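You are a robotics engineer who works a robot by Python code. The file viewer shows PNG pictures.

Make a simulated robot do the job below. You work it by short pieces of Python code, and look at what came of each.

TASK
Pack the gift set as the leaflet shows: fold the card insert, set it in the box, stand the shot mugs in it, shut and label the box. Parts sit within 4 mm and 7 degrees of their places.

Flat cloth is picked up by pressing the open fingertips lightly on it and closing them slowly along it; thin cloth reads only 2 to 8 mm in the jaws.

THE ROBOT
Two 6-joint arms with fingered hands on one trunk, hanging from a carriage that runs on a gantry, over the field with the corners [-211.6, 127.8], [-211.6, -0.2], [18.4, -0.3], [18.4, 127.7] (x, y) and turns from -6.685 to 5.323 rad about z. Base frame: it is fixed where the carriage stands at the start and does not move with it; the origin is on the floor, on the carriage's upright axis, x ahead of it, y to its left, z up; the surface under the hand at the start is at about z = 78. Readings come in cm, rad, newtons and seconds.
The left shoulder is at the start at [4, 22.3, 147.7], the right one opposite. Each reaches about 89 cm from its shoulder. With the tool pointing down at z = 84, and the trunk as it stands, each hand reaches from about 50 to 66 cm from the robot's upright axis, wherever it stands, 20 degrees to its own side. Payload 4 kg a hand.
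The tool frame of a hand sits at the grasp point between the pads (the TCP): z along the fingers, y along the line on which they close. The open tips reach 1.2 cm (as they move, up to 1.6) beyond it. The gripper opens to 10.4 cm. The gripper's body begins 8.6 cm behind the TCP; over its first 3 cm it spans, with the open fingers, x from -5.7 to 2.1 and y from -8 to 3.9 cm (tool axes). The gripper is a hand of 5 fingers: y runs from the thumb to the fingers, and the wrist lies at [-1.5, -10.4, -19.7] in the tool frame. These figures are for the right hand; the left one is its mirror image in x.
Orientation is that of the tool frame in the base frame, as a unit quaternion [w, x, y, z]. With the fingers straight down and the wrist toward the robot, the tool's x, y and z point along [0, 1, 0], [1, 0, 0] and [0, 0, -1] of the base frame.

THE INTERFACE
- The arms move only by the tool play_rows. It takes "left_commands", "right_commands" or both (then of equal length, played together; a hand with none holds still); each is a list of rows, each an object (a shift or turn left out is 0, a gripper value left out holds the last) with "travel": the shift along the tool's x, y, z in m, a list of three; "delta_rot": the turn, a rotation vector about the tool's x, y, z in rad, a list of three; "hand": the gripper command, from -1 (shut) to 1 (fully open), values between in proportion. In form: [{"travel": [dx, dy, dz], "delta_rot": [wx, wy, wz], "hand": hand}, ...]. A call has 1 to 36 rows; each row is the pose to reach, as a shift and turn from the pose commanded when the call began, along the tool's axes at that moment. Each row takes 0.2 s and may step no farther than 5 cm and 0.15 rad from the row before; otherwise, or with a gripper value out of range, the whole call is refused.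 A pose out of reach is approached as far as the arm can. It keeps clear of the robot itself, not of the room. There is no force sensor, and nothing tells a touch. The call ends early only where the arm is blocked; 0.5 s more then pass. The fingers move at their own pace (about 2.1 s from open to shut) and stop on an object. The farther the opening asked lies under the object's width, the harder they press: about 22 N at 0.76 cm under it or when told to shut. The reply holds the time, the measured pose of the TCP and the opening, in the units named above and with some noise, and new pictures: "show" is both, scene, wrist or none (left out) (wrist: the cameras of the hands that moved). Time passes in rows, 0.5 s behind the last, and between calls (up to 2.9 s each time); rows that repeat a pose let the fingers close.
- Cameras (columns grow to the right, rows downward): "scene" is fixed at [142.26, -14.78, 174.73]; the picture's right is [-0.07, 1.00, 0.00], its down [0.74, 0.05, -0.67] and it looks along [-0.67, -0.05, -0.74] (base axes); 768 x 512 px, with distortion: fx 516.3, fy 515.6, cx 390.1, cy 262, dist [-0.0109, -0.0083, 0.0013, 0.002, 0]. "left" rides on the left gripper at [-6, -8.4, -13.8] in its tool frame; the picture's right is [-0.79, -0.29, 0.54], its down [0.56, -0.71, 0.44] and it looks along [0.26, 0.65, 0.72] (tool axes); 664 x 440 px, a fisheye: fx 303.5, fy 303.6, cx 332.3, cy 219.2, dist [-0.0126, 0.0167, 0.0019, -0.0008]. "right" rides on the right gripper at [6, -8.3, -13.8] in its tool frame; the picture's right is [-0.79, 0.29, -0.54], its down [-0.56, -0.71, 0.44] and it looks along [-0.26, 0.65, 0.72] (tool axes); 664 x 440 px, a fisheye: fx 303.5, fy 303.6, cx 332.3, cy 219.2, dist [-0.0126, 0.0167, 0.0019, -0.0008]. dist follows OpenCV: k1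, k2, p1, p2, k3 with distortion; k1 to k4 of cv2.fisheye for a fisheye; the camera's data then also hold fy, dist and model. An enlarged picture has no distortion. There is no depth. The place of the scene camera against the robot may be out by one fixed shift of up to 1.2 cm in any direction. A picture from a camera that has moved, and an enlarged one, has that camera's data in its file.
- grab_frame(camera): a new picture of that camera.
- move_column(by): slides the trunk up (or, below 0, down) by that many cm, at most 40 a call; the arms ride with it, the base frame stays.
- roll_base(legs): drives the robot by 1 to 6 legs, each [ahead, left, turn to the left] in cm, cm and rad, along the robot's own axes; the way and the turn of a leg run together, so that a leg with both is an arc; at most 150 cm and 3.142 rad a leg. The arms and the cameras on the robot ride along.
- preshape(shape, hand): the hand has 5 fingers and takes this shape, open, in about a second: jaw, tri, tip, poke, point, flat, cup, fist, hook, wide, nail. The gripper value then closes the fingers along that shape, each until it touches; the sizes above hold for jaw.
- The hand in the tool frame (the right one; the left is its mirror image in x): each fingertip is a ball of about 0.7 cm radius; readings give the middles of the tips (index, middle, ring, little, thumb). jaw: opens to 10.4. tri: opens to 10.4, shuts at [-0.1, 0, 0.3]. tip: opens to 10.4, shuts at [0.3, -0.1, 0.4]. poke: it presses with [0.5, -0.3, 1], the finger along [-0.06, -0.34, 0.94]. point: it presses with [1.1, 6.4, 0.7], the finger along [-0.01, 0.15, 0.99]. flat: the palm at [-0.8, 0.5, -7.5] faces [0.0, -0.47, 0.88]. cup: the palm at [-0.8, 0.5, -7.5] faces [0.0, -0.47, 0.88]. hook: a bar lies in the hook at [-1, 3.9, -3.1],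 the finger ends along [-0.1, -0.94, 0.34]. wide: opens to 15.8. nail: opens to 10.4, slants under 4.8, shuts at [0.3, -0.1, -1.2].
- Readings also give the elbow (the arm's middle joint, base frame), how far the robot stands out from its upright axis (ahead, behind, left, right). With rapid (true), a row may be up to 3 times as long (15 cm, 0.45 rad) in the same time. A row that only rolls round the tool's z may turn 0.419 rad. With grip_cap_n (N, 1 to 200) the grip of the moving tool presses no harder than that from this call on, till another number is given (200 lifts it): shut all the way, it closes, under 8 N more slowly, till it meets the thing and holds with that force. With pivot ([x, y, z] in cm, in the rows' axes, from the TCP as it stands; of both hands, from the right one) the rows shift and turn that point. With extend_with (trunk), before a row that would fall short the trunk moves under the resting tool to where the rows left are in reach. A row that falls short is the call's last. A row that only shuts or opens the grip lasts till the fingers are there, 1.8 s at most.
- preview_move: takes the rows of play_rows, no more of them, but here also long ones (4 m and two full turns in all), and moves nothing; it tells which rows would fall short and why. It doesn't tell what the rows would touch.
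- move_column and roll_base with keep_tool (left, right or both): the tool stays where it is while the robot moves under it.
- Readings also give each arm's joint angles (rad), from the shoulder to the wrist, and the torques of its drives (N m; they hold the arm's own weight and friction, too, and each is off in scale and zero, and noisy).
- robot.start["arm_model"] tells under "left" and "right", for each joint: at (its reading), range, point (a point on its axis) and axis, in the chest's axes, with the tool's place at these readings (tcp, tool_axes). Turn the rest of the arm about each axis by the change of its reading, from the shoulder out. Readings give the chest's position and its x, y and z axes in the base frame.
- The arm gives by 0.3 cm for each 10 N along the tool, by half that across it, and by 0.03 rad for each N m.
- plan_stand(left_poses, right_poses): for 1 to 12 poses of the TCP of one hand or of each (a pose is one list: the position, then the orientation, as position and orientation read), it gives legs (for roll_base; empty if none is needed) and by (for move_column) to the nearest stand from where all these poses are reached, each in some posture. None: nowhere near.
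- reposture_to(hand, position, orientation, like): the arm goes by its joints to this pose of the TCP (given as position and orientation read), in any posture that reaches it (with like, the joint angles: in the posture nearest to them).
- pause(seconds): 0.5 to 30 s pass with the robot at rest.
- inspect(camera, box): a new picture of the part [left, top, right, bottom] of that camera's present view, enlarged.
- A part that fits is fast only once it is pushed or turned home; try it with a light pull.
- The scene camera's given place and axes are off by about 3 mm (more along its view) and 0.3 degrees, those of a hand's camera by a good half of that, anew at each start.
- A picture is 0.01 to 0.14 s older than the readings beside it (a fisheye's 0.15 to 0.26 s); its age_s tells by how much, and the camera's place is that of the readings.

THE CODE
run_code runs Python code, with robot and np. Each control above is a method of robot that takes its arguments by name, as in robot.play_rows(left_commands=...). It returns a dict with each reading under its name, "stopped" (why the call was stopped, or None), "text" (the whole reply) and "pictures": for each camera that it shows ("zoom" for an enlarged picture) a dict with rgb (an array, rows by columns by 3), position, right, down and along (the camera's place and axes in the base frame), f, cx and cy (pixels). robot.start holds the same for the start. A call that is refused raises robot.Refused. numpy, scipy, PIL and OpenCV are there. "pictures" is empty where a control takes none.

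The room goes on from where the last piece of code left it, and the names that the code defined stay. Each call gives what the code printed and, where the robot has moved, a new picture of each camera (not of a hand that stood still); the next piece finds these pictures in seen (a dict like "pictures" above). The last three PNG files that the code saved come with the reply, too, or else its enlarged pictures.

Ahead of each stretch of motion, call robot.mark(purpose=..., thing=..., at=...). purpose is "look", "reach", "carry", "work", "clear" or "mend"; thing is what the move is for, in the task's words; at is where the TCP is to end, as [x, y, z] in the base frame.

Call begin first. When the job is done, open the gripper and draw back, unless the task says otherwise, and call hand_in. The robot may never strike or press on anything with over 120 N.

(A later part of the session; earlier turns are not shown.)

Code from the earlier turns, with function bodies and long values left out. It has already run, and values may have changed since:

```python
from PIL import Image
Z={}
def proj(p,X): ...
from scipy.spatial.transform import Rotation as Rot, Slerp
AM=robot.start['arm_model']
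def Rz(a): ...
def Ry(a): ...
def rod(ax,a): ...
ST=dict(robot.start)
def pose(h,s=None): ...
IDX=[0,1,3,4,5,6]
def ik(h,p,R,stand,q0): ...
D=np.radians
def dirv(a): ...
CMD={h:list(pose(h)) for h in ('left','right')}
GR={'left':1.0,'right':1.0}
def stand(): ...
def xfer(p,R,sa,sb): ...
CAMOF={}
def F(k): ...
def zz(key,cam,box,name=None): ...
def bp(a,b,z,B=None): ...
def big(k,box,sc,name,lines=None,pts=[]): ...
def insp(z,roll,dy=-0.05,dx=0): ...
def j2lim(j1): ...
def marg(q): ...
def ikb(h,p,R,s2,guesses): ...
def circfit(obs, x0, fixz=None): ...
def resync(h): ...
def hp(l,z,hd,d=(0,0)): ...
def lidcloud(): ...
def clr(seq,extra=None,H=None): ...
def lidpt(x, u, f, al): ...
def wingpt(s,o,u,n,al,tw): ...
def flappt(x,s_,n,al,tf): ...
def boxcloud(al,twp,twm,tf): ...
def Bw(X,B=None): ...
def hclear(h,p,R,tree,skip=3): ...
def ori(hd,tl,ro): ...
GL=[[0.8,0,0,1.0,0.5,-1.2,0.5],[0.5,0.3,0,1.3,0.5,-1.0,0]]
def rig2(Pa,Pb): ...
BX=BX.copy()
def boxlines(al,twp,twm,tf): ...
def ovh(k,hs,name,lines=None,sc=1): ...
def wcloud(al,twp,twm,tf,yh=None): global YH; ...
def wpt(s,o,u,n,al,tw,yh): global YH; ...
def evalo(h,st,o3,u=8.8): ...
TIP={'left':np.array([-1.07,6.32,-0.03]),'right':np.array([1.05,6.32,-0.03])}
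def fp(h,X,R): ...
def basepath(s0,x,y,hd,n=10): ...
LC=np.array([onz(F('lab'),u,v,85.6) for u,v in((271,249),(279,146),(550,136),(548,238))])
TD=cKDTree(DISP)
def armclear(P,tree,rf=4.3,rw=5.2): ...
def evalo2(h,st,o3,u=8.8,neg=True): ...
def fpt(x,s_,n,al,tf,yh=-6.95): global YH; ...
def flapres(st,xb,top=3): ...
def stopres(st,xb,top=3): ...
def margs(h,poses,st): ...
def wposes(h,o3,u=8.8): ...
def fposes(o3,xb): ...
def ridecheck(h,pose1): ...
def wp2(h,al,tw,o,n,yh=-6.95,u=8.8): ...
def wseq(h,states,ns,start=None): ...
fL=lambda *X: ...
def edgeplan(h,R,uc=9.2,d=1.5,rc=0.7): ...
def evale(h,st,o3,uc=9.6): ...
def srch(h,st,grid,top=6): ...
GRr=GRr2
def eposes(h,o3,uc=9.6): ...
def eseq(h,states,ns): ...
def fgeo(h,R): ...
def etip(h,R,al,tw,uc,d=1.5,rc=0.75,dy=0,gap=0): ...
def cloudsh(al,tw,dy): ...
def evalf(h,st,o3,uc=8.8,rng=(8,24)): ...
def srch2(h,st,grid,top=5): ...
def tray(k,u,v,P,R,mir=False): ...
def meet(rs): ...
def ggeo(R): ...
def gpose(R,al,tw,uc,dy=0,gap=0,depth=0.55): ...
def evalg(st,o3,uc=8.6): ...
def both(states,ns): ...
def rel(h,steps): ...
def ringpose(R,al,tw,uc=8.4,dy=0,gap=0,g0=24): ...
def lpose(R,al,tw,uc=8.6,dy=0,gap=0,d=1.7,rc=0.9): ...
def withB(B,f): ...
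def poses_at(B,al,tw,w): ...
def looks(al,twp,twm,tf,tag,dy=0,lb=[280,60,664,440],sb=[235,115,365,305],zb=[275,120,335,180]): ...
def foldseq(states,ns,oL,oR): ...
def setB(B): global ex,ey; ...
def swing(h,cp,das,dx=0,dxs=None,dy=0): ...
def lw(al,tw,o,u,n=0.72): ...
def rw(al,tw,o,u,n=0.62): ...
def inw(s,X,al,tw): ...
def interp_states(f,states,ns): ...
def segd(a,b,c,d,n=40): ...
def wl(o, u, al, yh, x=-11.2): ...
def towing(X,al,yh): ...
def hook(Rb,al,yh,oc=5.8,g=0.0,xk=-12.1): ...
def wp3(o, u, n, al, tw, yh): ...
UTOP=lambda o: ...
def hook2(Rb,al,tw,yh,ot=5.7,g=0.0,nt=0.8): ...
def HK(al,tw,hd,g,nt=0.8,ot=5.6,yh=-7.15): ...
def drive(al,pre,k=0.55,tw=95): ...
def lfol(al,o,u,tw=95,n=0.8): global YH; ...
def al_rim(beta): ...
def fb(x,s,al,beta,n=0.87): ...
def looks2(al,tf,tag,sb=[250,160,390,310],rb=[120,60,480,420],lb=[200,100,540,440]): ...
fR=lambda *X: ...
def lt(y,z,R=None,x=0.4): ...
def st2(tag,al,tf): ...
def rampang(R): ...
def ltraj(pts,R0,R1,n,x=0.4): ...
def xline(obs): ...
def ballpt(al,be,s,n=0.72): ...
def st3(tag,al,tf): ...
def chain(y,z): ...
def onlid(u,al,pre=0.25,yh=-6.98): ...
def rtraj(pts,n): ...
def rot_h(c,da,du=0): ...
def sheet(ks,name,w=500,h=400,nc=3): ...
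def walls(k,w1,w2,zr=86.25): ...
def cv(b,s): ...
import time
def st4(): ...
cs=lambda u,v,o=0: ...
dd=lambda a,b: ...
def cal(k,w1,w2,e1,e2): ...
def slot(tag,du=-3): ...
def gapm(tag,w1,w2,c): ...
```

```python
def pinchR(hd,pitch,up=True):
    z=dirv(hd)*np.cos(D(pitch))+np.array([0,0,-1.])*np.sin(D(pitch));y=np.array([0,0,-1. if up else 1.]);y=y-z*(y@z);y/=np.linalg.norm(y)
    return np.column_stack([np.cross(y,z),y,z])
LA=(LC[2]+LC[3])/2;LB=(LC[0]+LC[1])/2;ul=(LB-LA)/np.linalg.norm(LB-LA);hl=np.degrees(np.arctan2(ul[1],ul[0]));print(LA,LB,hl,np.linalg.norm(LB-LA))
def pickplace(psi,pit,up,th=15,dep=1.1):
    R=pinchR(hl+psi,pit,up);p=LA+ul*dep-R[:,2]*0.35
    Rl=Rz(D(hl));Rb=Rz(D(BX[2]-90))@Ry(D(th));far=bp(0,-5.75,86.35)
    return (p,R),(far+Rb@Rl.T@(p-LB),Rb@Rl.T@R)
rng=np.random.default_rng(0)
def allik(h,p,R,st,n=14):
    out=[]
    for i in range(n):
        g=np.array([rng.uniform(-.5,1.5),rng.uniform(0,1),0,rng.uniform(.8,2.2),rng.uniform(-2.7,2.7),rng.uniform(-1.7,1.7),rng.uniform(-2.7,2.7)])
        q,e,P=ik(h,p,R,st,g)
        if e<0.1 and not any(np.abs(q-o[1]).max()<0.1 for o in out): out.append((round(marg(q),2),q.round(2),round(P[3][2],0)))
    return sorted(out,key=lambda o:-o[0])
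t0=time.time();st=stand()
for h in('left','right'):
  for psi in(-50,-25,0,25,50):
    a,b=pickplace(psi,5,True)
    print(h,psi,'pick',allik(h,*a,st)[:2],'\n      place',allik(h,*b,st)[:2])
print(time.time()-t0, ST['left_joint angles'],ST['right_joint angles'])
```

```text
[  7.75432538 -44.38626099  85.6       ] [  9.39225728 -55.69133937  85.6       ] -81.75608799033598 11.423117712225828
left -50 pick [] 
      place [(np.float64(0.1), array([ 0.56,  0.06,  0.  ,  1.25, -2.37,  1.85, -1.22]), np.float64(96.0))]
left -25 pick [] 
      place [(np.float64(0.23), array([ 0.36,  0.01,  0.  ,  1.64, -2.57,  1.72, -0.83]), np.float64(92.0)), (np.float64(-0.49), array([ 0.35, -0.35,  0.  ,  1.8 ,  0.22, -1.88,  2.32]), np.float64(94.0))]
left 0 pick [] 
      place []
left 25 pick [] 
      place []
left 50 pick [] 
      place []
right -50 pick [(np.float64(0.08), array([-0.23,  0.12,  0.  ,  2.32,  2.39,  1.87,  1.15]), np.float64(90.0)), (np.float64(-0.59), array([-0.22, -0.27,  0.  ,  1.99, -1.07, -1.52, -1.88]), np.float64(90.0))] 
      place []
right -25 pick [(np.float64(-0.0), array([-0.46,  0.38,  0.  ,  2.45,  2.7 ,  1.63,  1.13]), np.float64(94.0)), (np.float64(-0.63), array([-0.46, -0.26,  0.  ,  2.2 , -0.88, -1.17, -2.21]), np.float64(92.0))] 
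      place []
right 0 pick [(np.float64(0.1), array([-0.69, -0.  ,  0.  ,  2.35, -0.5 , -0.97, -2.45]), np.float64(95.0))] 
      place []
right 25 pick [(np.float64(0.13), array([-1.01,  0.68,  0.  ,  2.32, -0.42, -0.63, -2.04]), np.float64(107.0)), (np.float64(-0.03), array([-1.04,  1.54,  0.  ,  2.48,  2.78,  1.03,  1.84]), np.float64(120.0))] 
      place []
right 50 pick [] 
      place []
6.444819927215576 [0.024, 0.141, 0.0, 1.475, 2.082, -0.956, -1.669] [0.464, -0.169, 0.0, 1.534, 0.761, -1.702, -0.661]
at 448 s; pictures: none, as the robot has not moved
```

```python
def bestq(h,p,R,st,G):
    b=(-9,None,None)
    for g in G:
        q,e,P=ik(h,p,R,st,np.array(g,float))
        if e<0.1 and marg(q)>b[0]: b=(marg(q),q,P)
    return b
GU={'left':[[.4,.2,0,1.5,.3,-1.2,2.3],[.4,.3,0,1.5,-2.4,1.2,-.9]],'right':[[0,.2,0,1.8,-.4,-1.0,-2.4],[0,.3,0,1.8,2.5,1.2,1.1]]}
t0=time.time()
for h,psis in(('left',(-40,-20,0)),('right',(20,40,55))):
  for psi in psis:
    a,b=pickplace(psi,5,True);best=[]
    for z in(132,142):
      pk=[];pl=[];both=[]
      for x in(18,5):
        for y in(0,10,20):
          for hd in(-30,-50,-70,-90,-110):
            s=(x,y,D(hd),z);m1=bestq(h,*a,s,GU[h])[0];m2=bestq(h,*b,s,GU[h])[0] if x==18 else -9
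            pk.append((round(m1,2),x,y,hd));pl.append((round(m2,2),x,y,hd));both.append((round(min(m1,m2),2),x,y,hd))
      print(h,psi,z,'pick',[tuple(map(float,t)) for t in sorted(pk)[::-1][:2]],'place',[tuple(map(float,t)) for t in sorted(pl)[::-1][:3]],'both',tuple(map(float,max(both))))
print(time.time()-t0)
```

```text
left -40 132 pick [(0.19, 5.0, 20.0, -110.0), (0.1, 5.0, 20.0, -90.0)] place [(0.99, 18.0, 20.0, -110.0), (0.95, 18.0, 10.0, -90.0), (0.73, 18.0, 20.0, -90.0)] both (-0.43, 18.0, 20.0, -110.0)
left -40 142 pick [(0.45, 5.0, 20.0, -110.0), (0.25, 5.0, 10.0, -110.0)] place [(0.98, 18.0, 0.0, -90.0), (0.91, 18.0, 10.0, -110.0), (0.74, 18.0, 10.0, -90.0)] both (0.04, 18.0, 20.0, -110.0)
left -20 132 pick [(-9.0, 18.0, 20.0, -30.0), (-9.0, 18.0, 20.0, -50.0)] place [(0.72, 18.0, 10.0, -90.0), (0.61, 18.0, 20.0, -90.0), (0.56, 18.0, 0.0, -70.0)] both (-9.0, 18.0, 20.0, -30.0)
left -20 142 pick [(-9.0, 18.0, 20.0, -30.0), (-9.0, 18.0, 20.0, -50.0)] place [(0.92, 18.0, 10.0, -110.0), (0.84, 18.0, 20.0, -110.0), (0.8, 18.0, 0.0, -90.0)] both (-9.0, 18.0, 20.0, -30.0)
left 0 132 pick [(-9.0, 18.0, 20.0, -30.0), (-9.0, 18.0, 20.0, -50.0)] place [(0.32, 18.0, 20.0, -110.0), (0.22, 18.0, 10.0, -90.0), (0.16, 18.0, 20.0, -90.0)] both (-9.0, 18.0, 20.0, -30.0)
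left 0 142 pick [(-9.0, 18.0, 20.0, -30.0), (-9.0, 18.0, 20.0, -50.0)] place [(0.24, 18.0, 20.0, -110.0), (0.13, 18.0, 10.0, -90.0), (0.12, 18.0, 0.0, -70.0)] both (-9.0, 18.0, 20.0, -30.0)
right 20 132 pick [(0.63, 5.0, 20.0, -30.0), (0.46, 18.0, 10.0, -50.0)] place [(0.15, 18.0, 20.0, -30.0), (0.05, 18.0, 10.0, -30.0), (-0.03, 18.0, 20.0, -50.0)] both (-0.03, 18.0, 20.0, -50.0)
right 20 142 pick [(0.98, 18.0, 10.0, -30.0), (0.96, 5.0, 20.0, -30.0)] place [(0.3, 18.0, 20.0, -30.0), (0.09, 18.0, 20.0, -50.0), (0.07, 18.0, 10.0, -30.0)] both (0.3, 18.0, 20.0, -30.0)
right 40 132 pick [(0.79, 5.0, 20.0, -30.0), (0.54, 5.0, 10.0, -30.0)] place [(0.13, 18.0, 20.0, -30.0), (-0.74, 18.0, 10.0, -30.0), (-9.0, 18.0, 20.0, -50.0)] both (-9.0, 18.0, 20.0, -30.0)
right 40 142 pick [(1.0, 5.0, 10.0, -30.0), (0.85, 5.0, 0.0, -30.0)] place [(0.16, 18.0, 20.0, -30.0), (-0.28, 18.0, 20.0, -50.0), (-0.45, 18.0, 10.0, -30.0)] both (0.16, 18.0, 20.0, -30.0)
right 55 132 pick [(0.73, 5.0, 10.0, -30.0), (0.52, 5.0, 0.0, -30.0)] place [(-9.0, 18.0, 20.0, -30.0), (-9.0, 18.0, 20.0, -50.0), (-9.0, 18.0, 20.0, -70.0)] both (-9.0, 18.0, 20.0, -30.0)
right 55 142 pick [(0.87, 18.0, 20.0, -50.0), (0.85, 5.0, 10.0, -30.0)] place [(-9.0, 18.0, 20.0, -30.0), (-9.0, 18.0, 20.0, -50.0), (-9.0, 18.0, 20.0, -70.0)] both (-9.0, 18.0, 20.0, -30.0)
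21.827176570892334
at 448 s; pictures: none, as the robot has not moved
```

```python
t0=time.time()
def pressq(st):
    b=(-9,)
    for hd,tl,ro in((10,12,22),(-10,25,10),(-20,35,0),(0,30,15),(-30,45,0)):
        R=ori(hd,tl,ro);p,_=fp('right',bp(0,-5,87.1),R);m,q,P=bestq('right',p,R,st,[[.7,0,0,1.2,.8,-1.5,-.7]])
        if m>b[0]: b=(round(m,2),hd,tl,ro)
    return b
for psi in(-35,-22):
  a,b=pickplace(psi,5,True)
  for z in(133,140):
    for fam in(0,1):
        pk=[];pl=[]
        for x in(4,-6,-16):
          for y in(0,10,20):
            for hd in(-70,-90,-110): pk.append((round(bestq('left',*a,(x,y,D(hd),z),GU['left'][fam:fam+1])[0],2),x,y,hd))
        for y in(0.5,6):
            for hd in(-55,-65,-75,-85):
                s=(18,y,D(hd),z);m=bestq('left',*b,s,GU['left'][fam:fam+1])[0]
                if m>0.1: pl.append((round(m,2),y,hd,pressq(s)))
        print(psi,z,'fam',fam,'pick',[tuple(map(float,t)) for t in sorted(pk)[::-1][:4]],'\n      place',[(float(t[0]),t[1],t[2],tuple(map(float,t[3]))) for t in pl])
print(time.time()-t0)
```

```text
-35 133 fam 0 pick [(0.43, -16.0, 20.0, -90.0), (0.36, -16.0, 10.0, -90.0), (0.33, -16.0, 0.0, -90.0), (0.2, -6.0, 20.0, -90.0)] 
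      place [(0.23, 0.5, -55, (0.52, 0.0, 30.0, 15.0)), (0.34, 0.5, -65, (0.17, 0.0, 30.0, 15.0)), (0.3, 0.5, -75, (-9.0,)), (0.29, 6, -55, (0.35, -10.0, 25.0, 10.0)), (0.34, 6, -65, (-0.04, -10.0, 25.0, 10.0)), (0.37, 6, -75, (-9.0,)), (0.14, 6, -85, (-9.0,))]
-35 133 fam 1 pick [(0.83, -16.0, 20.0, -110.0), (0.61, -16.0, 10.0, -110.0), (0.58, -16.0, 0.0, -90.0), (0.56, -16.0, 20.0, -90.0)] 
      place [(0.43, 0.5, -55, (0.52, 0.0, 30.0, 15.0)), (0.56, 0.5, -65, (0.17, 0.0, 30.0, 15.0)), (0.8, 0.5, -75, (-9.0,)), (0.73, 0.5, -85, (-9.0,)), (0.37, 6, -55, (0.35, -10.0, 25.0, 10.0)), (0.54, 6, -65, (-0.04, -10.0, 25.0, 10.0)), (0.7, 6, -75, (-9.0,)), (0.85, 6, -85, (-9.0,))]
-35 140 fam 0 pick [(0.6, -16.0, 20.0, -90.0), (0.5, -16.0, 10.0, -90.0), (0.48, -16.0, 0.0, -90.0), (0.37, -6.0, 20.0, -90.0)] 
      place [(0.41, 0.5, -55, (0.06, -10.0, 25.0, 10.0)), (0.5, 0.5, -65, (-0.23, -10.0, 25.0, 10.0)), (0.49, 0.5, -75, (-9.0,)), (0.3, 0.5, -85, (-9.0,)), (0.43, 6, -55, (0.37, -10.0, 25.0, 10.0)), (0.51, 6, -65, (-0.13, -20.0, 35.0, 0.0)), (0.53, 6, -75, (-9.0,)), (0.35, 6, -85, (-9.0,))]
-35 140 fam 1 pick [(0.91, -16.0, 0.0, -110.0), (0.89, -16.0, 10.0, -110.0), (0.76, -16.0, 0.0, -90.0), (0.72, -16.0, 10.0, -90.0)] 
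      place [(0.45, 0.5, -55, (0.06, -10.0, 25.0, 10.0)), (0.64, 0.5, -65, (-0.23, -10.0, 25.0, 10.0)), (0.84, 0.5, -75, (-9.0,)), (0.94, 0.5, -85, (-9.0,)), (0.38, 6, -55, (0.37, -10.0, 25.0, 10.0)), (0.55, 6, -65, (-0.13, -20.0, 35.0, 0.0)), (0.75, 6, -75, (-9.0,)), (0.94, 6, -85, (-9.0,))]
-22 133 fam 0 pick [(0.16, -16.0, 0.0, -90.0), (0.13, -16.0, 20.0, -90.0), (0.13, -16.0, 10.0, -90.0), (-0.23, -6.0, 20.0, -90.0)] 
      place [(0.38, 0.5, -65, (0.17, 0.0, 30.0, 15.0)), (0.12, 0.5, -75, (-9.0,)), (0.42, 6, -65, (-0.04, -10.0, 25.0, 10.0)), (0.19, 6, -75, (-9.0,))]
-22 133 fam 1 pick [(0.28, -16.0, 20.0, -110.0), (0.24, -16.0, 20.0, -90.0), (0.22, -16.0, 10.0, -90.0), (0.21, -16.0, 0.0, -70.0)] 
      place [(0.32, 0.5, -55, (0.52, 0.0, 30.0, 15.0)), (0.49, 0.5, -65, (0.17, 0.0, 30.0, 15.0)), (0.66, 0.5, -75, (-9.0,)), (0.59, 0.5, -85, (-9.0,)), (0.23, 6, -55, (0.35, -10.0, 25.0, 10.0)), (0.39, 6, -65, (-0.04, -10.0, 25.0, 10.0)), (0.57, 6, -75, (-9.0,)), (0.7, 6, -85, (-9.0,))]
-22 140 fam 0 pick [(0.22, -16.0, 20.0, -90.0), (0.22, -16.0, 0.0, -90.0), (0.2, -16.0, 10.0, -90.0), (-0.02, -6.0, 20.0, -90.0)] 
      place [(0.49, 0.5, -65, (-0.23, -10.0, 25.0, 10.0)), (0.28, 0.5, -75, (-9.0,)), (0.51, 6, -65, (-0.13, -20.0, 35.0, 0.0)), (0.32, 6, -75, (-9.0,))]
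-22 140 fam 1 pick [(0.45, -16.0, 20.0, -110.0), (0.42, -16.0, 20.0, -90.0), (0.35, -16.0, 10.0, -90.0), (0.35, -16.0, 0.0, -70.0)] 
      place [(0.33, 0.5, -55, (0.06, -10.0, 25.0, 10.0)), (0.48, 0.5, -65, (-0.23, -10.0, 25.0, 10.0)), (0.64, 0.5, -75, (-9.0,)), (0.79, 0.5, -85, (-9.0,)), (0.25, 6, -55, (0.37, -10.0, 25.0, 10.0)), (0.4, 6, -65, (-0.13, -20.0, 35.0, 0.0)), (0.56, 6, -75, (-9.0,)), (0.72, 6, -85, (-9.0,))]
7.843786239624023
at 448 s; pictures: none, as the robot has not moved
```

```python
PSI=-32;P1=(-14,3,D(-85),135.);P2=(18,1,D(-57),135.)
(pk,Rk),(pp,Rp)=pickplace(PSI,5,True)
pre=(pk-ul*8+[0,0,5],Rk)
st=stand();tgt=xfer(*pre,P1,st);print(tgt[0].round(1),tgt[1].round(2))
p0,R0=CMD['left']
zt=tgt[1][:,2];hdT=np.degrees(np.arctan2(zt[1],zt[0]));print(hdT)
z0=R0[:,2];hd0=np.degrees(np.arctan2(z0[1],z0[0]));pi0=np.degrees(np.arcsin(-z0[2]));ph0=np.degrees(Rot.from_matrix(pinchR(hd0,pi0,False).T@R0).as_rotvec()[2]);print(hd0,pi0,ph0)
for sgn in(1,-1):
  for bump in(0,25):
    W_=[]
    for t in np.linspace(0.1,1,10):
        R=pinchR(hd0+(hdT-hd0)*t,pi0+(5-pi0)*t+bump*np.sin(np.pi*t),False)@Rz(D(ph0+(sgn*180-ph0)*t))
        W_.append((p0+(tgt[0]-p0)*min(1,t*1.6)+[0,0,4*np.sin(np.pi*t)],R))
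    q=np.array(ST['left_joint angles']);o=[]
    for p,R in W_:
        q,e,P=ik('left',p,R,st,q);o.append((round(float(marg(q)),2) if e<0.1 else -9))
    print(sgn,bump,o,q.round(2))
```

```text
[ 58.4 -17.6  90.6] [[-0.98 -0.02  0.2 ]
 [-0.2   0.09 -0.98]
 [ 0.   -1.   -0.09]]
-78.43152882817836
-107.04146083808037 21.63106352395063 -10.656279943992637
1 0 [0.67, 0.68, 0.68, 0.53, 0.37, 0.21, 0.08, -0.01, -9, -9] [-0.32 -0.29  0.    2.48  0.22 -1.47 -2.98]
1 25 [0.76, 0.6, 0.47, 0.37, 0.27, 0.16, 0.07, -0.0, -9, -9] [-0.32 -0.29  0.    2.48  0.22 -1.47 -2.98]
-1 0 [0.72, 0.47, -0.1, -0.86, -9, -9, -9, -9, -9, -0.54] [-0.28 -0.25  0.    2.47  0.24 -1.48  2.55]
-1 25 [0.58, 0.01, -0.94, -9, -9, -9, -9, -9, -9, -0.54] [-0.28 -0.25  0.    2.47  0.24 -1.48  2.55]
at 448 s; pictures: none, as the robot has not moved
```

```python
def fk(h,q,st):
    m=AM[h];Rr=np.eye(3);t=np.zeros(3)
    for i in IDX:
        pp=m['_p'][i];Ri=rod(m['_a'][i],q[i]-m['at'][i]); t=t+Rr@(pp-Ri@pp); Rr=Rr@Ri
    B=Rz(st[2]);return np.array([st[0],st[1],st[3]])+B@(Rr@np.array(m['tcp'])+t),B@Rr@np.array(m['tool_axes']).T
a_,b_=fk('left',np.array(ST['left_joint angles']),stand());print(a_.round(1),pose('left')[0].round(1),np.abs(b_-pose('left')[1]).max().round(3))
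res=[]
for x in(-6,-11,-16):
  for y in(2,8,14):
    for hd in(-70,-80,-90,-100):
        s=(x,y,D(hd),135.);m=[bestq('left',p,Rk,s,GU['left'][1:])[0] for p in(pk,pk-ul*9+[0,0,2],pk-ul*3+[0,0,9])]
        res.append((round(float(min(m)),2),x,y,hd,np.round(m,2)))
for r_ in sorted(res,key=lambda r:-r[0])[:12]:print(r_)
```

```text
[ 56.  -30.6  81. ] [ 56.4 -30.6  81.1] 0.004
Traceback (most recent call last):
  File "code335", line 11, in <module>
    s=(x,y,D(hd),135.);m=[bestq('left',p,Rk,s,GU['left'][1:])[0] for p in(pk,pk-ul*9+[0,0,2],pk-ul*3+[0,0,9])]
                          ~~~~~^^^^^^^^^^^^^^^^^^^^^^^^^^^^^^
  File "code332", line 4, in bestq
    q,e,P=ik(h,p,R,st,np.array(g,float))
          ~~^^^^^^^^^^^^^^^^^^^^^^^^^^^^
  File "code9", line 18, in ik
    T,O,P=fk(h,q,True)
          ~~^^^^^^^^^^
  File "code335", line 5, in fk
    B=Rz(st[2]);return np.array([st[0],st[1],st[3]])+B@(Rr@np.array(m['tcp'])+t),B@Rr@np.array(m['tool_axes']).T
         ~~^^^
TypeError: 'bool' object is not subscriptable
at 448 s; pictures: none, as the robot has not moved
```

```python
fkw=fk
def fk(h,q,pts=False):
    m=AM[h];R=np.eye(3);t=np.zeros(3);P=[]
    for i in range(7):
        p=m['_p'][i];P.append(R@p+t)
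        if i==2: continue
        Ri=rod(m['_a'][i],q[i]-m['at'][i]); t=t+R@(p-Ri@p); R=R@Ri
    T=R@np.array(m['tcp'])+t; O=R@np.array(m['tool_axes']).T
    return (T,O,np.array(P)) if pts else (T,O)
import inspect as _i
```

```text
at 448 s; pictures: none, as the robot has not moved
```

```python
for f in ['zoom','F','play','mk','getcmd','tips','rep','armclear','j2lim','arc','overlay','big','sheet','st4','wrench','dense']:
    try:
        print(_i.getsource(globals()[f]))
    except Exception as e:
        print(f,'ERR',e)
print(TD,GU,LC,LA,LB,hl,GR,TIP)
r=robot.grab_frame(camera='scene');from PIL import Image
Image.fromarray(r['pictures']['scene']['rgb']).resize((1536,1024)).save('sc.png')
print(r['text'][:1500])
print({k:v for k,v in ST.items()})
```

```text
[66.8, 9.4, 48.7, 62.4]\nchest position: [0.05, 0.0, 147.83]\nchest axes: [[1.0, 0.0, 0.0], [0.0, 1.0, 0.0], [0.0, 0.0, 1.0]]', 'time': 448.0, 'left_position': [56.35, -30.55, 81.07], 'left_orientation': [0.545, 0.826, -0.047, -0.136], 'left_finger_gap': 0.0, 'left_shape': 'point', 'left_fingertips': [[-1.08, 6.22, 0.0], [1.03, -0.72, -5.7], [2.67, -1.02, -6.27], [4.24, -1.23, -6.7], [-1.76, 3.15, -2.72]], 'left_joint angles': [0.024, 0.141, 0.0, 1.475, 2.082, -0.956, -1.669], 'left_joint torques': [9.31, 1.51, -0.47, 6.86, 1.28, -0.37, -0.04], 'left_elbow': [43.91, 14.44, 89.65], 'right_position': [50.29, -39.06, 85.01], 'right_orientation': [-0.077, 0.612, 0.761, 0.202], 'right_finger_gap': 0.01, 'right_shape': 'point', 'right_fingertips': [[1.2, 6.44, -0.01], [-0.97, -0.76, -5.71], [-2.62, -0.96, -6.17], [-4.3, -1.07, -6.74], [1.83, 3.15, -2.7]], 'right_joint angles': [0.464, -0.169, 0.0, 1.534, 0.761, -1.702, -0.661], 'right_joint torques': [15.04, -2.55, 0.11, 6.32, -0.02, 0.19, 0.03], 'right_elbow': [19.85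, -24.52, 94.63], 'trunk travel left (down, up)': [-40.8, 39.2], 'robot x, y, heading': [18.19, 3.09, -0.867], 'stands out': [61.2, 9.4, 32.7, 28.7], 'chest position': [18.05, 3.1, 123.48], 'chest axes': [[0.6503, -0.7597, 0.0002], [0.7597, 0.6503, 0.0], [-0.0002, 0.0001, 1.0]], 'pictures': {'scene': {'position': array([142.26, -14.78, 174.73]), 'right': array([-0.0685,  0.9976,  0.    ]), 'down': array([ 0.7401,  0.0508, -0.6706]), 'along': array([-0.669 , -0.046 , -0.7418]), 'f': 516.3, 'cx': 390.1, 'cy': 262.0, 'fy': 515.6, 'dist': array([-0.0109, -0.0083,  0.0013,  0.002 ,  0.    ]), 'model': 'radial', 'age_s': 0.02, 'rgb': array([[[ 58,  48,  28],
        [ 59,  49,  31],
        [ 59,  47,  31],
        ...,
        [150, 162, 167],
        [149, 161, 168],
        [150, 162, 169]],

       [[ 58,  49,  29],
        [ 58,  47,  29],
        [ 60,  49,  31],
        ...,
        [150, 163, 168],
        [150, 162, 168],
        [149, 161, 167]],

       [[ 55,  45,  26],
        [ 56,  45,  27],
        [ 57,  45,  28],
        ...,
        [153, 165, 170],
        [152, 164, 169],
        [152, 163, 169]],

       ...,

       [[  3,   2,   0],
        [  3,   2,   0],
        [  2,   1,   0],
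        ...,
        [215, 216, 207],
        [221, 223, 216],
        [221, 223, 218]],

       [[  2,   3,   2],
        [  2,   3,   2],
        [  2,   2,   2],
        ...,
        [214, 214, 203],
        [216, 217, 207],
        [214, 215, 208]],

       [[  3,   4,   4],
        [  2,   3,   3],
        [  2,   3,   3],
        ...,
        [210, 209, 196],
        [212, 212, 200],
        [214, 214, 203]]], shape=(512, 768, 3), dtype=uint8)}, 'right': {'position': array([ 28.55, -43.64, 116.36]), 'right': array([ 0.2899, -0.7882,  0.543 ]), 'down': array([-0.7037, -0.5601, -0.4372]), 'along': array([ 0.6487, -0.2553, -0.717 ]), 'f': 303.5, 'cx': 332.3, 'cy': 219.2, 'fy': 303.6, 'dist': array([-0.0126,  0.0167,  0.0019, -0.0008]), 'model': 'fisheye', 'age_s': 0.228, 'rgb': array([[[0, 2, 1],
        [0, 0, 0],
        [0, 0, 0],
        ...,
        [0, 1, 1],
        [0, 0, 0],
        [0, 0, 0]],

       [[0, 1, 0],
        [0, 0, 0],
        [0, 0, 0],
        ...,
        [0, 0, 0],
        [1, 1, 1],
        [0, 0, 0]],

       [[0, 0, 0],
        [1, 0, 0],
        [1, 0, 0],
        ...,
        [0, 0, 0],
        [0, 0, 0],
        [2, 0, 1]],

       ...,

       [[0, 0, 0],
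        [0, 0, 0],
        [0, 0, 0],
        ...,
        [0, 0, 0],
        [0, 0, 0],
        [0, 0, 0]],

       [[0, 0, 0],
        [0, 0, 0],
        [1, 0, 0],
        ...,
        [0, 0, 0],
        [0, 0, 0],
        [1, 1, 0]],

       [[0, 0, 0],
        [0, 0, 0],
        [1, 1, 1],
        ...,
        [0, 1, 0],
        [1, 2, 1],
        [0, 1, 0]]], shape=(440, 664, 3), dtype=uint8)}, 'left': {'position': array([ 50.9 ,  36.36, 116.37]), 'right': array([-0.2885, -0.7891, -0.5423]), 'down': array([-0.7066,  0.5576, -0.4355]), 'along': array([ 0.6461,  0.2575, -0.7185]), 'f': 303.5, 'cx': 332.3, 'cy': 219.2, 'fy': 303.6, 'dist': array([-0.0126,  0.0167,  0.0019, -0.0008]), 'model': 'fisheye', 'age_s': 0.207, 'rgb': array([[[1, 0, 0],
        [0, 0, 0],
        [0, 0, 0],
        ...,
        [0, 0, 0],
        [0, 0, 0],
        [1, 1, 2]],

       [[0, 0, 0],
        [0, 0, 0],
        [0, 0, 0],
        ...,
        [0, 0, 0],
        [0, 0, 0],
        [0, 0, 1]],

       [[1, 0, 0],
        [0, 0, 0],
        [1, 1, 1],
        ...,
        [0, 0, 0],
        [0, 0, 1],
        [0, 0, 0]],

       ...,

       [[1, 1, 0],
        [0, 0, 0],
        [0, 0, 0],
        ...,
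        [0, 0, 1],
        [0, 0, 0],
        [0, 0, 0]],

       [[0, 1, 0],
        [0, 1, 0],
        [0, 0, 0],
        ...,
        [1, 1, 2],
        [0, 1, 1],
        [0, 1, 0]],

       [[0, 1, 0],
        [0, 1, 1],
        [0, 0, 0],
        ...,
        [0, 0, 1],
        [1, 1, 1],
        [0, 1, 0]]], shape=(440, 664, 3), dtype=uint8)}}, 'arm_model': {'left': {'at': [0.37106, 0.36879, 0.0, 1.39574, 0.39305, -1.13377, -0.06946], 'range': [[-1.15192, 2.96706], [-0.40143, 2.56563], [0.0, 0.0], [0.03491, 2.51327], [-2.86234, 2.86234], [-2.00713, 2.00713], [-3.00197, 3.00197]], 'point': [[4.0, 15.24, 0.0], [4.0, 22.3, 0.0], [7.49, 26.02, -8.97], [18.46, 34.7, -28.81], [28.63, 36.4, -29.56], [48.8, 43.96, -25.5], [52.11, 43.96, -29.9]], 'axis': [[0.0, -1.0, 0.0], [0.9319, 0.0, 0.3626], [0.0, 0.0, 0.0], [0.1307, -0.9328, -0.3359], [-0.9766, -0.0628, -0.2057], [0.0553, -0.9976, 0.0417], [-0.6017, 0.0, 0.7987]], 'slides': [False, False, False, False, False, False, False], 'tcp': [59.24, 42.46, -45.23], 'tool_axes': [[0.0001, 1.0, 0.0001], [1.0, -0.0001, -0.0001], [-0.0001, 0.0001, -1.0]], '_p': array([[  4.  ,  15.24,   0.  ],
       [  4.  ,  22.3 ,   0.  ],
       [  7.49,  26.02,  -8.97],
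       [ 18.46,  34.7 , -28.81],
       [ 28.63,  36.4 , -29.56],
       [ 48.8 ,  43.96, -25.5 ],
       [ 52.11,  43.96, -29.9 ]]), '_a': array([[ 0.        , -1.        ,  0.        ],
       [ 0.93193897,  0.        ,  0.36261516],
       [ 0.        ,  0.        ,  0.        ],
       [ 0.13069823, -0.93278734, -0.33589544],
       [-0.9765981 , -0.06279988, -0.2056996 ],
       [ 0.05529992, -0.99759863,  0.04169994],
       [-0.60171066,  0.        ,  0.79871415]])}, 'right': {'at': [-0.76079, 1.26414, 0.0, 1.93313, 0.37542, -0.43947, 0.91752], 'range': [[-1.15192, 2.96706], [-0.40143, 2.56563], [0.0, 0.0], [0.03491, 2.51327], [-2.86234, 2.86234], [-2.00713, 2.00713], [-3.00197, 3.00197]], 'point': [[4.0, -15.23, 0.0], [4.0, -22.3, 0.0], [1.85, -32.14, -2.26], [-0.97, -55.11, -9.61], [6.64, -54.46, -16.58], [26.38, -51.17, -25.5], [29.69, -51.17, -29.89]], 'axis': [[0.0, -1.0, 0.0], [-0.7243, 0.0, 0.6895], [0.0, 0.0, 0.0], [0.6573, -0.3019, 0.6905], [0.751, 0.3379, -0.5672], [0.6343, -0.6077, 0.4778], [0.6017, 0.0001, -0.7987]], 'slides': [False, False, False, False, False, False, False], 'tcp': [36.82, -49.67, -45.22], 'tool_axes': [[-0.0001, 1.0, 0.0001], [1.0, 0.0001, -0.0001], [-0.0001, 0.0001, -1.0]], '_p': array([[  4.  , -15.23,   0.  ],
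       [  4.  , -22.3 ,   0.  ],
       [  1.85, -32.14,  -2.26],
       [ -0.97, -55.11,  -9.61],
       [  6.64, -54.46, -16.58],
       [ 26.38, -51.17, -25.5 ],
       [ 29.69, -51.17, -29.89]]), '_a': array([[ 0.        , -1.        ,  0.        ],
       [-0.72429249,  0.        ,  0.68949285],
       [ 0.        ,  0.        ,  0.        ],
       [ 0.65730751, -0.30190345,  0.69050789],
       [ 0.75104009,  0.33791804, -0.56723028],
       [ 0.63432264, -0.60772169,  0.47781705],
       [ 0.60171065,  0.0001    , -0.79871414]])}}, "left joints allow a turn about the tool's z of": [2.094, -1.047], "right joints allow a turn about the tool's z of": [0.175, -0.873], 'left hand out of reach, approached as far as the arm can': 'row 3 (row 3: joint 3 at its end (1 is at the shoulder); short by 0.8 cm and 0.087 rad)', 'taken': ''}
at 448 s; pictures: sc.png
```

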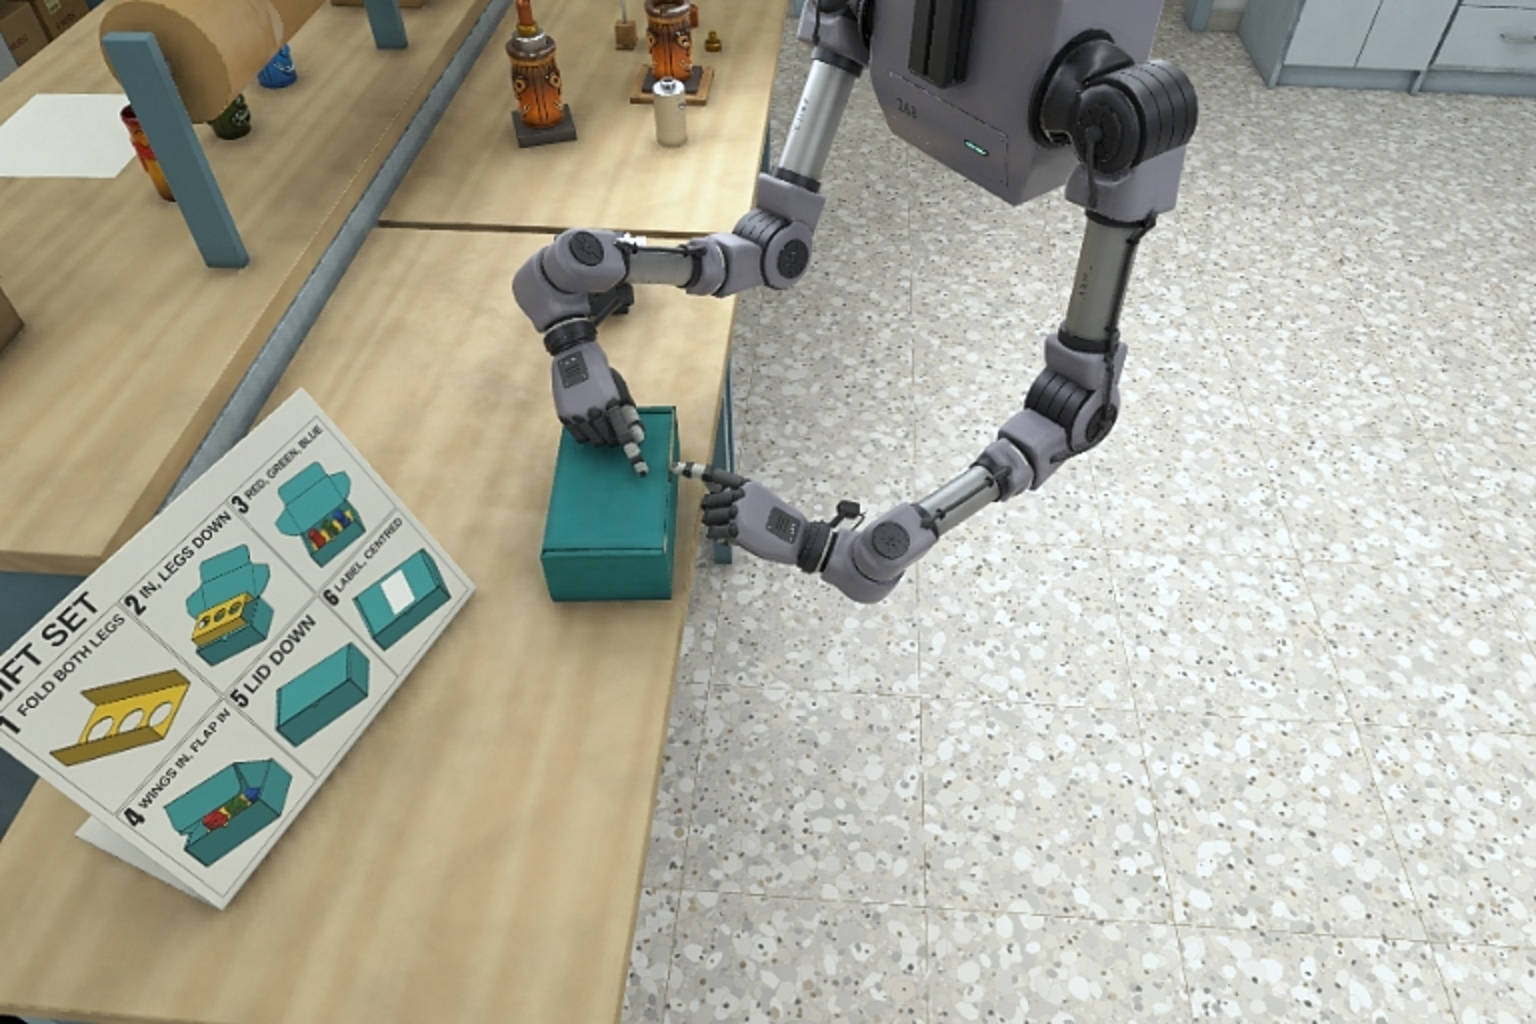

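```python
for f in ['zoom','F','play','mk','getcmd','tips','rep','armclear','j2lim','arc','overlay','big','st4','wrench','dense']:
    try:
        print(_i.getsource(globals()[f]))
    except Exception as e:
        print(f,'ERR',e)
print(TD,GU,LC,LA,LB,hl,GR,TIP)
zz('leaf6','scene',[165,260,245,340],'leaf6.png')
zz('boxs','scene',[255,190,375,310],'boxs.png')
```

```text
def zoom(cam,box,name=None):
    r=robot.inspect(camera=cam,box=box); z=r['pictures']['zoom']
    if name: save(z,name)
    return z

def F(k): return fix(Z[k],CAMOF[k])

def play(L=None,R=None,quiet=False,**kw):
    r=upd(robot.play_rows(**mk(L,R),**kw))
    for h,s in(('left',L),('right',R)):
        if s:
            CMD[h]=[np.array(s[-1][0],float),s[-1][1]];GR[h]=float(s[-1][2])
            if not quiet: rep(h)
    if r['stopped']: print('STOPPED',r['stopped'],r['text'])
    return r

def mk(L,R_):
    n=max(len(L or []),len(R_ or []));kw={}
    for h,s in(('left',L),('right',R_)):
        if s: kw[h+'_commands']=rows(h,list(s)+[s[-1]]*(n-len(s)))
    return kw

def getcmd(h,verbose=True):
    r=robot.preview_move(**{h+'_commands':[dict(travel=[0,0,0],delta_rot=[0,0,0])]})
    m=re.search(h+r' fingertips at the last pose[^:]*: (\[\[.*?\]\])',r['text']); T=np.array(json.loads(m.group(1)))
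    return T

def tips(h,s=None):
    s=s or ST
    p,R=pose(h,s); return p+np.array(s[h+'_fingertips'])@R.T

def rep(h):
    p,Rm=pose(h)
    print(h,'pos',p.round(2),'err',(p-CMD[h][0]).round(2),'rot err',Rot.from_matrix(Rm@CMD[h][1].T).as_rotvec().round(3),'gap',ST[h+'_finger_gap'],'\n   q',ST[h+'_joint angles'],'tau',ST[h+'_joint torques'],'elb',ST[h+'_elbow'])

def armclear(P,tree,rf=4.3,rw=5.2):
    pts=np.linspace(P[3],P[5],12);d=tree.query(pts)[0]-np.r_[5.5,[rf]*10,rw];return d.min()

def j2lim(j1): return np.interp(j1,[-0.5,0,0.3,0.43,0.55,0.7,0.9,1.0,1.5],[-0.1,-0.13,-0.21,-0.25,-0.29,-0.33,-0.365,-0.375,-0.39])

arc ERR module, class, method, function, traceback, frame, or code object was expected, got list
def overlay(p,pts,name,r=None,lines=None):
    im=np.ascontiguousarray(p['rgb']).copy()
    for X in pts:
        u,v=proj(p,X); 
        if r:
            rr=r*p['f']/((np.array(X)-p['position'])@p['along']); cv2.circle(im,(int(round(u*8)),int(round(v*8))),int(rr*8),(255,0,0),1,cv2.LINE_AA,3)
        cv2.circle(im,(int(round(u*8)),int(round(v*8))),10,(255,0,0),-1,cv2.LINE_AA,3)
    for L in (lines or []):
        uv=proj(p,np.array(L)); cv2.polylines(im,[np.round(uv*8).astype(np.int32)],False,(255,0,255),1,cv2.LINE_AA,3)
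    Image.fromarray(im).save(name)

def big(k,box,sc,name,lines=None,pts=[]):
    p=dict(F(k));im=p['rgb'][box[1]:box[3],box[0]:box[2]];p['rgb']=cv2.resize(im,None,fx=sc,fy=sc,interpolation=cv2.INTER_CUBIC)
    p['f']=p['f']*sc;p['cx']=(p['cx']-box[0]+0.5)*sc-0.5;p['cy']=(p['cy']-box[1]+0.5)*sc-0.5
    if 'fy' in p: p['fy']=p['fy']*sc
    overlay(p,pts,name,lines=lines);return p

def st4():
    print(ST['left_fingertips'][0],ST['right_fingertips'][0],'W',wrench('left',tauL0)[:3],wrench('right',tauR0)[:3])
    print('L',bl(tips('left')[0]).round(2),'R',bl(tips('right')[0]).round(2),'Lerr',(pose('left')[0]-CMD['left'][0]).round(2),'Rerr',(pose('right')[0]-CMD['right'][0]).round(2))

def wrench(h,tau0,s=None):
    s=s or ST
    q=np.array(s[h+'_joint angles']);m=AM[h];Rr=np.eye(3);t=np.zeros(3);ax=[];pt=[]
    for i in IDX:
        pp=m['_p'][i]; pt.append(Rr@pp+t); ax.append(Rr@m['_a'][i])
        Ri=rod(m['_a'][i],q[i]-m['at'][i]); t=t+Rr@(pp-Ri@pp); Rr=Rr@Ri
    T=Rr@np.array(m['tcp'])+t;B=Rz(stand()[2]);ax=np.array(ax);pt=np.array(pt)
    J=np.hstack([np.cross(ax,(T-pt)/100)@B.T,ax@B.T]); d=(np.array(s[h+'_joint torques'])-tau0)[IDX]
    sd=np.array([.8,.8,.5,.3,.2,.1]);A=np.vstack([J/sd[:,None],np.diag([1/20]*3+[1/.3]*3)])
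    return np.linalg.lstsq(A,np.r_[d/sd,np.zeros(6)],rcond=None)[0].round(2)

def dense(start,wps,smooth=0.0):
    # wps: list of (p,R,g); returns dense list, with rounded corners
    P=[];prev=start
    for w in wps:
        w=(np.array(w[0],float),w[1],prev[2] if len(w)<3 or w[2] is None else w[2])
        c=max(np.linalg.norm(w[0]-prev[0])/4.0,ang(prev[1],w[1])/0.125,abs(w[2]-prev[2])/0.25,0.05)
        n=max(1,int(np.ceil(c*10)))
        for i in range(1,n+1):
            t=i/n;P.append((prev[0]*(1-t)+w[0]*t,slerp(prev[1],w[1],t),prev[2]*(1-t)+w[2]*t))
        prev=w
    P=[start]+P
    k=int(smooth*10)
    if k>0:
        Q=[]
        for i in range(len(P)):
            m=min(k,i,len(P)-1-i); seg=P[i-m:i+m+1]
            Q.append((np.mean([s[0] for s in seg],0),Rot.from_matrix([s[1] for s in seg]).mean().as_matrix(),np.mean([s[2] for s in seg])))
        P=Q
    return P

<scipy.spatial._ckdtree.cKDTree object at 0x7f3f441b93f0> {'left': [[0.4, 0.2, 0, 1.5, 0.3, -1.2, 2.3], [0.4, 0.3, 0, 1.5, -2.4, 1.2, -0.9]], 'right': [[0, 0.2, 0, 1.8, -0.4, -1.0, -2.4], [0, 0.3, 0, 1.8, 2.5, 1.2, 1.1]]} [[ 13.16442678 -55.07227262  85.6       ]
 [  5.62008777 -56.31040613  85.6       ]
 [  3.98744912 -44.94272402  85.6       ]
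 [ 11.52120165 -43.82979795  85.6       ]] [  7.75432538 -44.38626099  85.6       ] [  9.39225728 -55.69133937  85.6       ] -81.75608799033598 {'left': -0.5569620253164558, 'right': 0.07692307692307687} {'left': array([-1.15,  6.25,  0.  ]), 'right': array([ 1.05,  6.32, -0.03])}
at 448 s; pictures: leaf6.png, boxs.png
```

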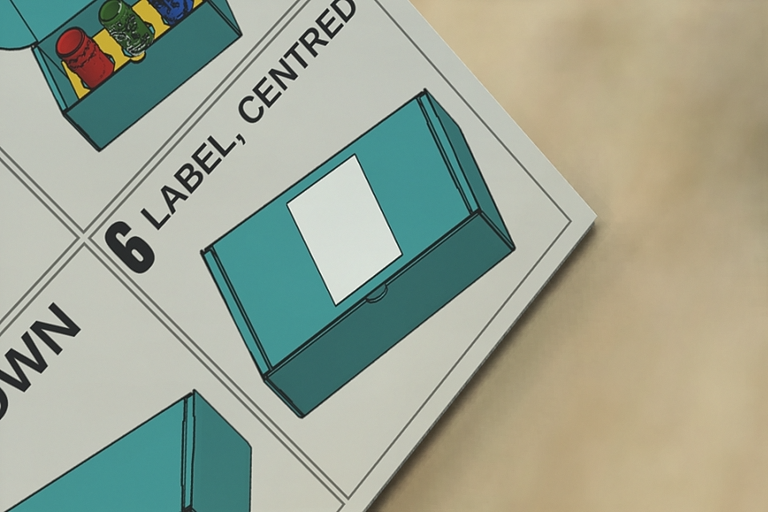

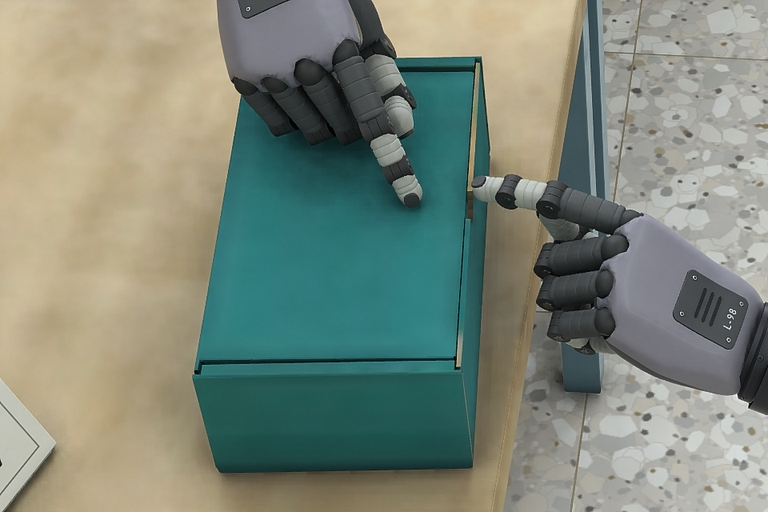

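```python
import linecache
def arc(dx,dy,dth):
    if abs(dth)<1e-6: return [dx,dy,0]
    V=np.array([[np.sin(dth),-(1-np.cos(dth))],[1-np.cos(dth),np.sin(dth)]])/dth
    a=np.linalg.solve(V,[dx,dy]); return [float(a[0]),float(a[1]),float(dth)]
def ang(A,B): return float(np.linalg.norm(Rot.from_matrix(A.T@B).as_rotvec()))
# which stored pictures see the label?
c0=(LA+LB)/2
for k,p in Z.items():
    try:
        pp=F(k) if k in CAMOF else p
        d=(c0-pp['position'])@pp['along'];u,v=proj(pp,c0);h_,w_=p['rgb'].shape[:2]
        if d>0 and 0<u<w_ and 0<v<h_: print(k,np.round(pp['position'],0),round(pp['f']/d,1),int(u),int(v))
    except Exception as e: print(k,e)
# check all def names still functions
import re as _re
names=set()
for i in range(0,260):
    for l in linecache.getlines('code%d'%i):
        m=_re.match(r'def (\w+)\(',l)
        if m: names.add(m.group(1))
print([n for n in names if not callable(globals().get(n))])
```

```text
lab [142. -15. 174.] 23.8 412 191
rh [142. -15. 174.] 27.7 713 224
t1 [142. -15. 174.] 12.8 556 222
l20 [ 87. -13.  92.] 2.9 227 495
r57 [ 45. -29. 103.] 5.1 465 444
lab2 [ 33. -33. 103.] 36.0 384 441
lab3 [142. -15. 174.] 30.9 420 171
s2 [142. -15. 174.] 8.0 369 64
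pr [142. -15. 174.] 12.9 281 162
d1 [142. -15. 174.] 29.2 395 163
w0 [142. -15. 174.] 7.6 381 61
wl [ 79. -31. 112.] 5.9 545 196
w1l [ 75. -22. 105.] 3.7 558 318
x1l [ 75. -22. 105.] 7.0 462 2
e0s [142. -15. 174.] 9.9 425 19
f1s [142. -15. 174.] 27.8 458 95
k1 [142. -15. 174.] 41.8 610 53
g0s [142. -15. 174.] 23.9 411 81
g1s [142. -15. 174.] 8.8 367 30
g1z [142. -15. 174.] 25.7 394 48
g2s [142. -15. 174.] 8.8 367 30
g2z [142. -15. 174.] 25.7 394 48
j0s [142. -15. 174.] 8.6 354 29
j1s [142. -15. 174.] 33.4 422 11
j1l [ 58. -15.  92.] 24.3 650 663
k0s [142. -15. 174.] 30.3 442 57
k0w [142. -15. 174.] 8.8 407 30
k1s [142. -15. 174.] 8.8 394 30
k1z [142. -15. 174.] 27.9 373 52
k2s [142. -15. 174.] 8.8 394 30
k2z [142. -15. 174.] 27.9 373 52
m0s [142. -15. 174.] 16.7 428 6
m1z [142. -15. 174.] 15.2 378 5
n0l [ 60. -17. 110.] 3.0 459 336
n1l [ 60. -10.  96.] 8.1 564 97
n2l [ 60. -13.  92.] 8.8 597 72
n3l [ 61. -13.  92.] 8.7 603 71
p0l [ 61. -13.  92.] 8.7 603 71
p1l [ 61. -11.  92.] 8.5 587 66
p5l [ 65. -14.  94.] 11.4 644 133
p6l [ 65. -16.  97.] 11.3 642 178
q0l [ 62. -11.  97.] 8.6 578 201
q1l [ 64. -13. 105.] 7.7 482 157
q2l [ 65. -15. 100.] 8.4 519 125
q3l [ 65. -20.  99.] 9.0 561 139
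q4l [ 65. -20.  99.] 9.0 558 138
q6l [ 64. -19.  99.] 8.8 543 132
q7l [ 64. -17.  97.] 8.9 548 108
lb0 [ 54. -14.  80.] 9.7 449 539
['b1', 'cf', 'both']
at 448 s; pictures: none, as the robot has not moved
```

```python
for i,k in enumerate(['lab2','lab3','j1l']):
    Image.fromarray(Z[k]['rgb']).save('o%d.png'%(i+1))
print([k for k in Z if k.startswith('lb') or k.startswith('lab')])
```

```text
['lab', 'lab2', 'lab3', 'lb0']
at 448 s; pictures: o1.png, o2.png, o3.png
```

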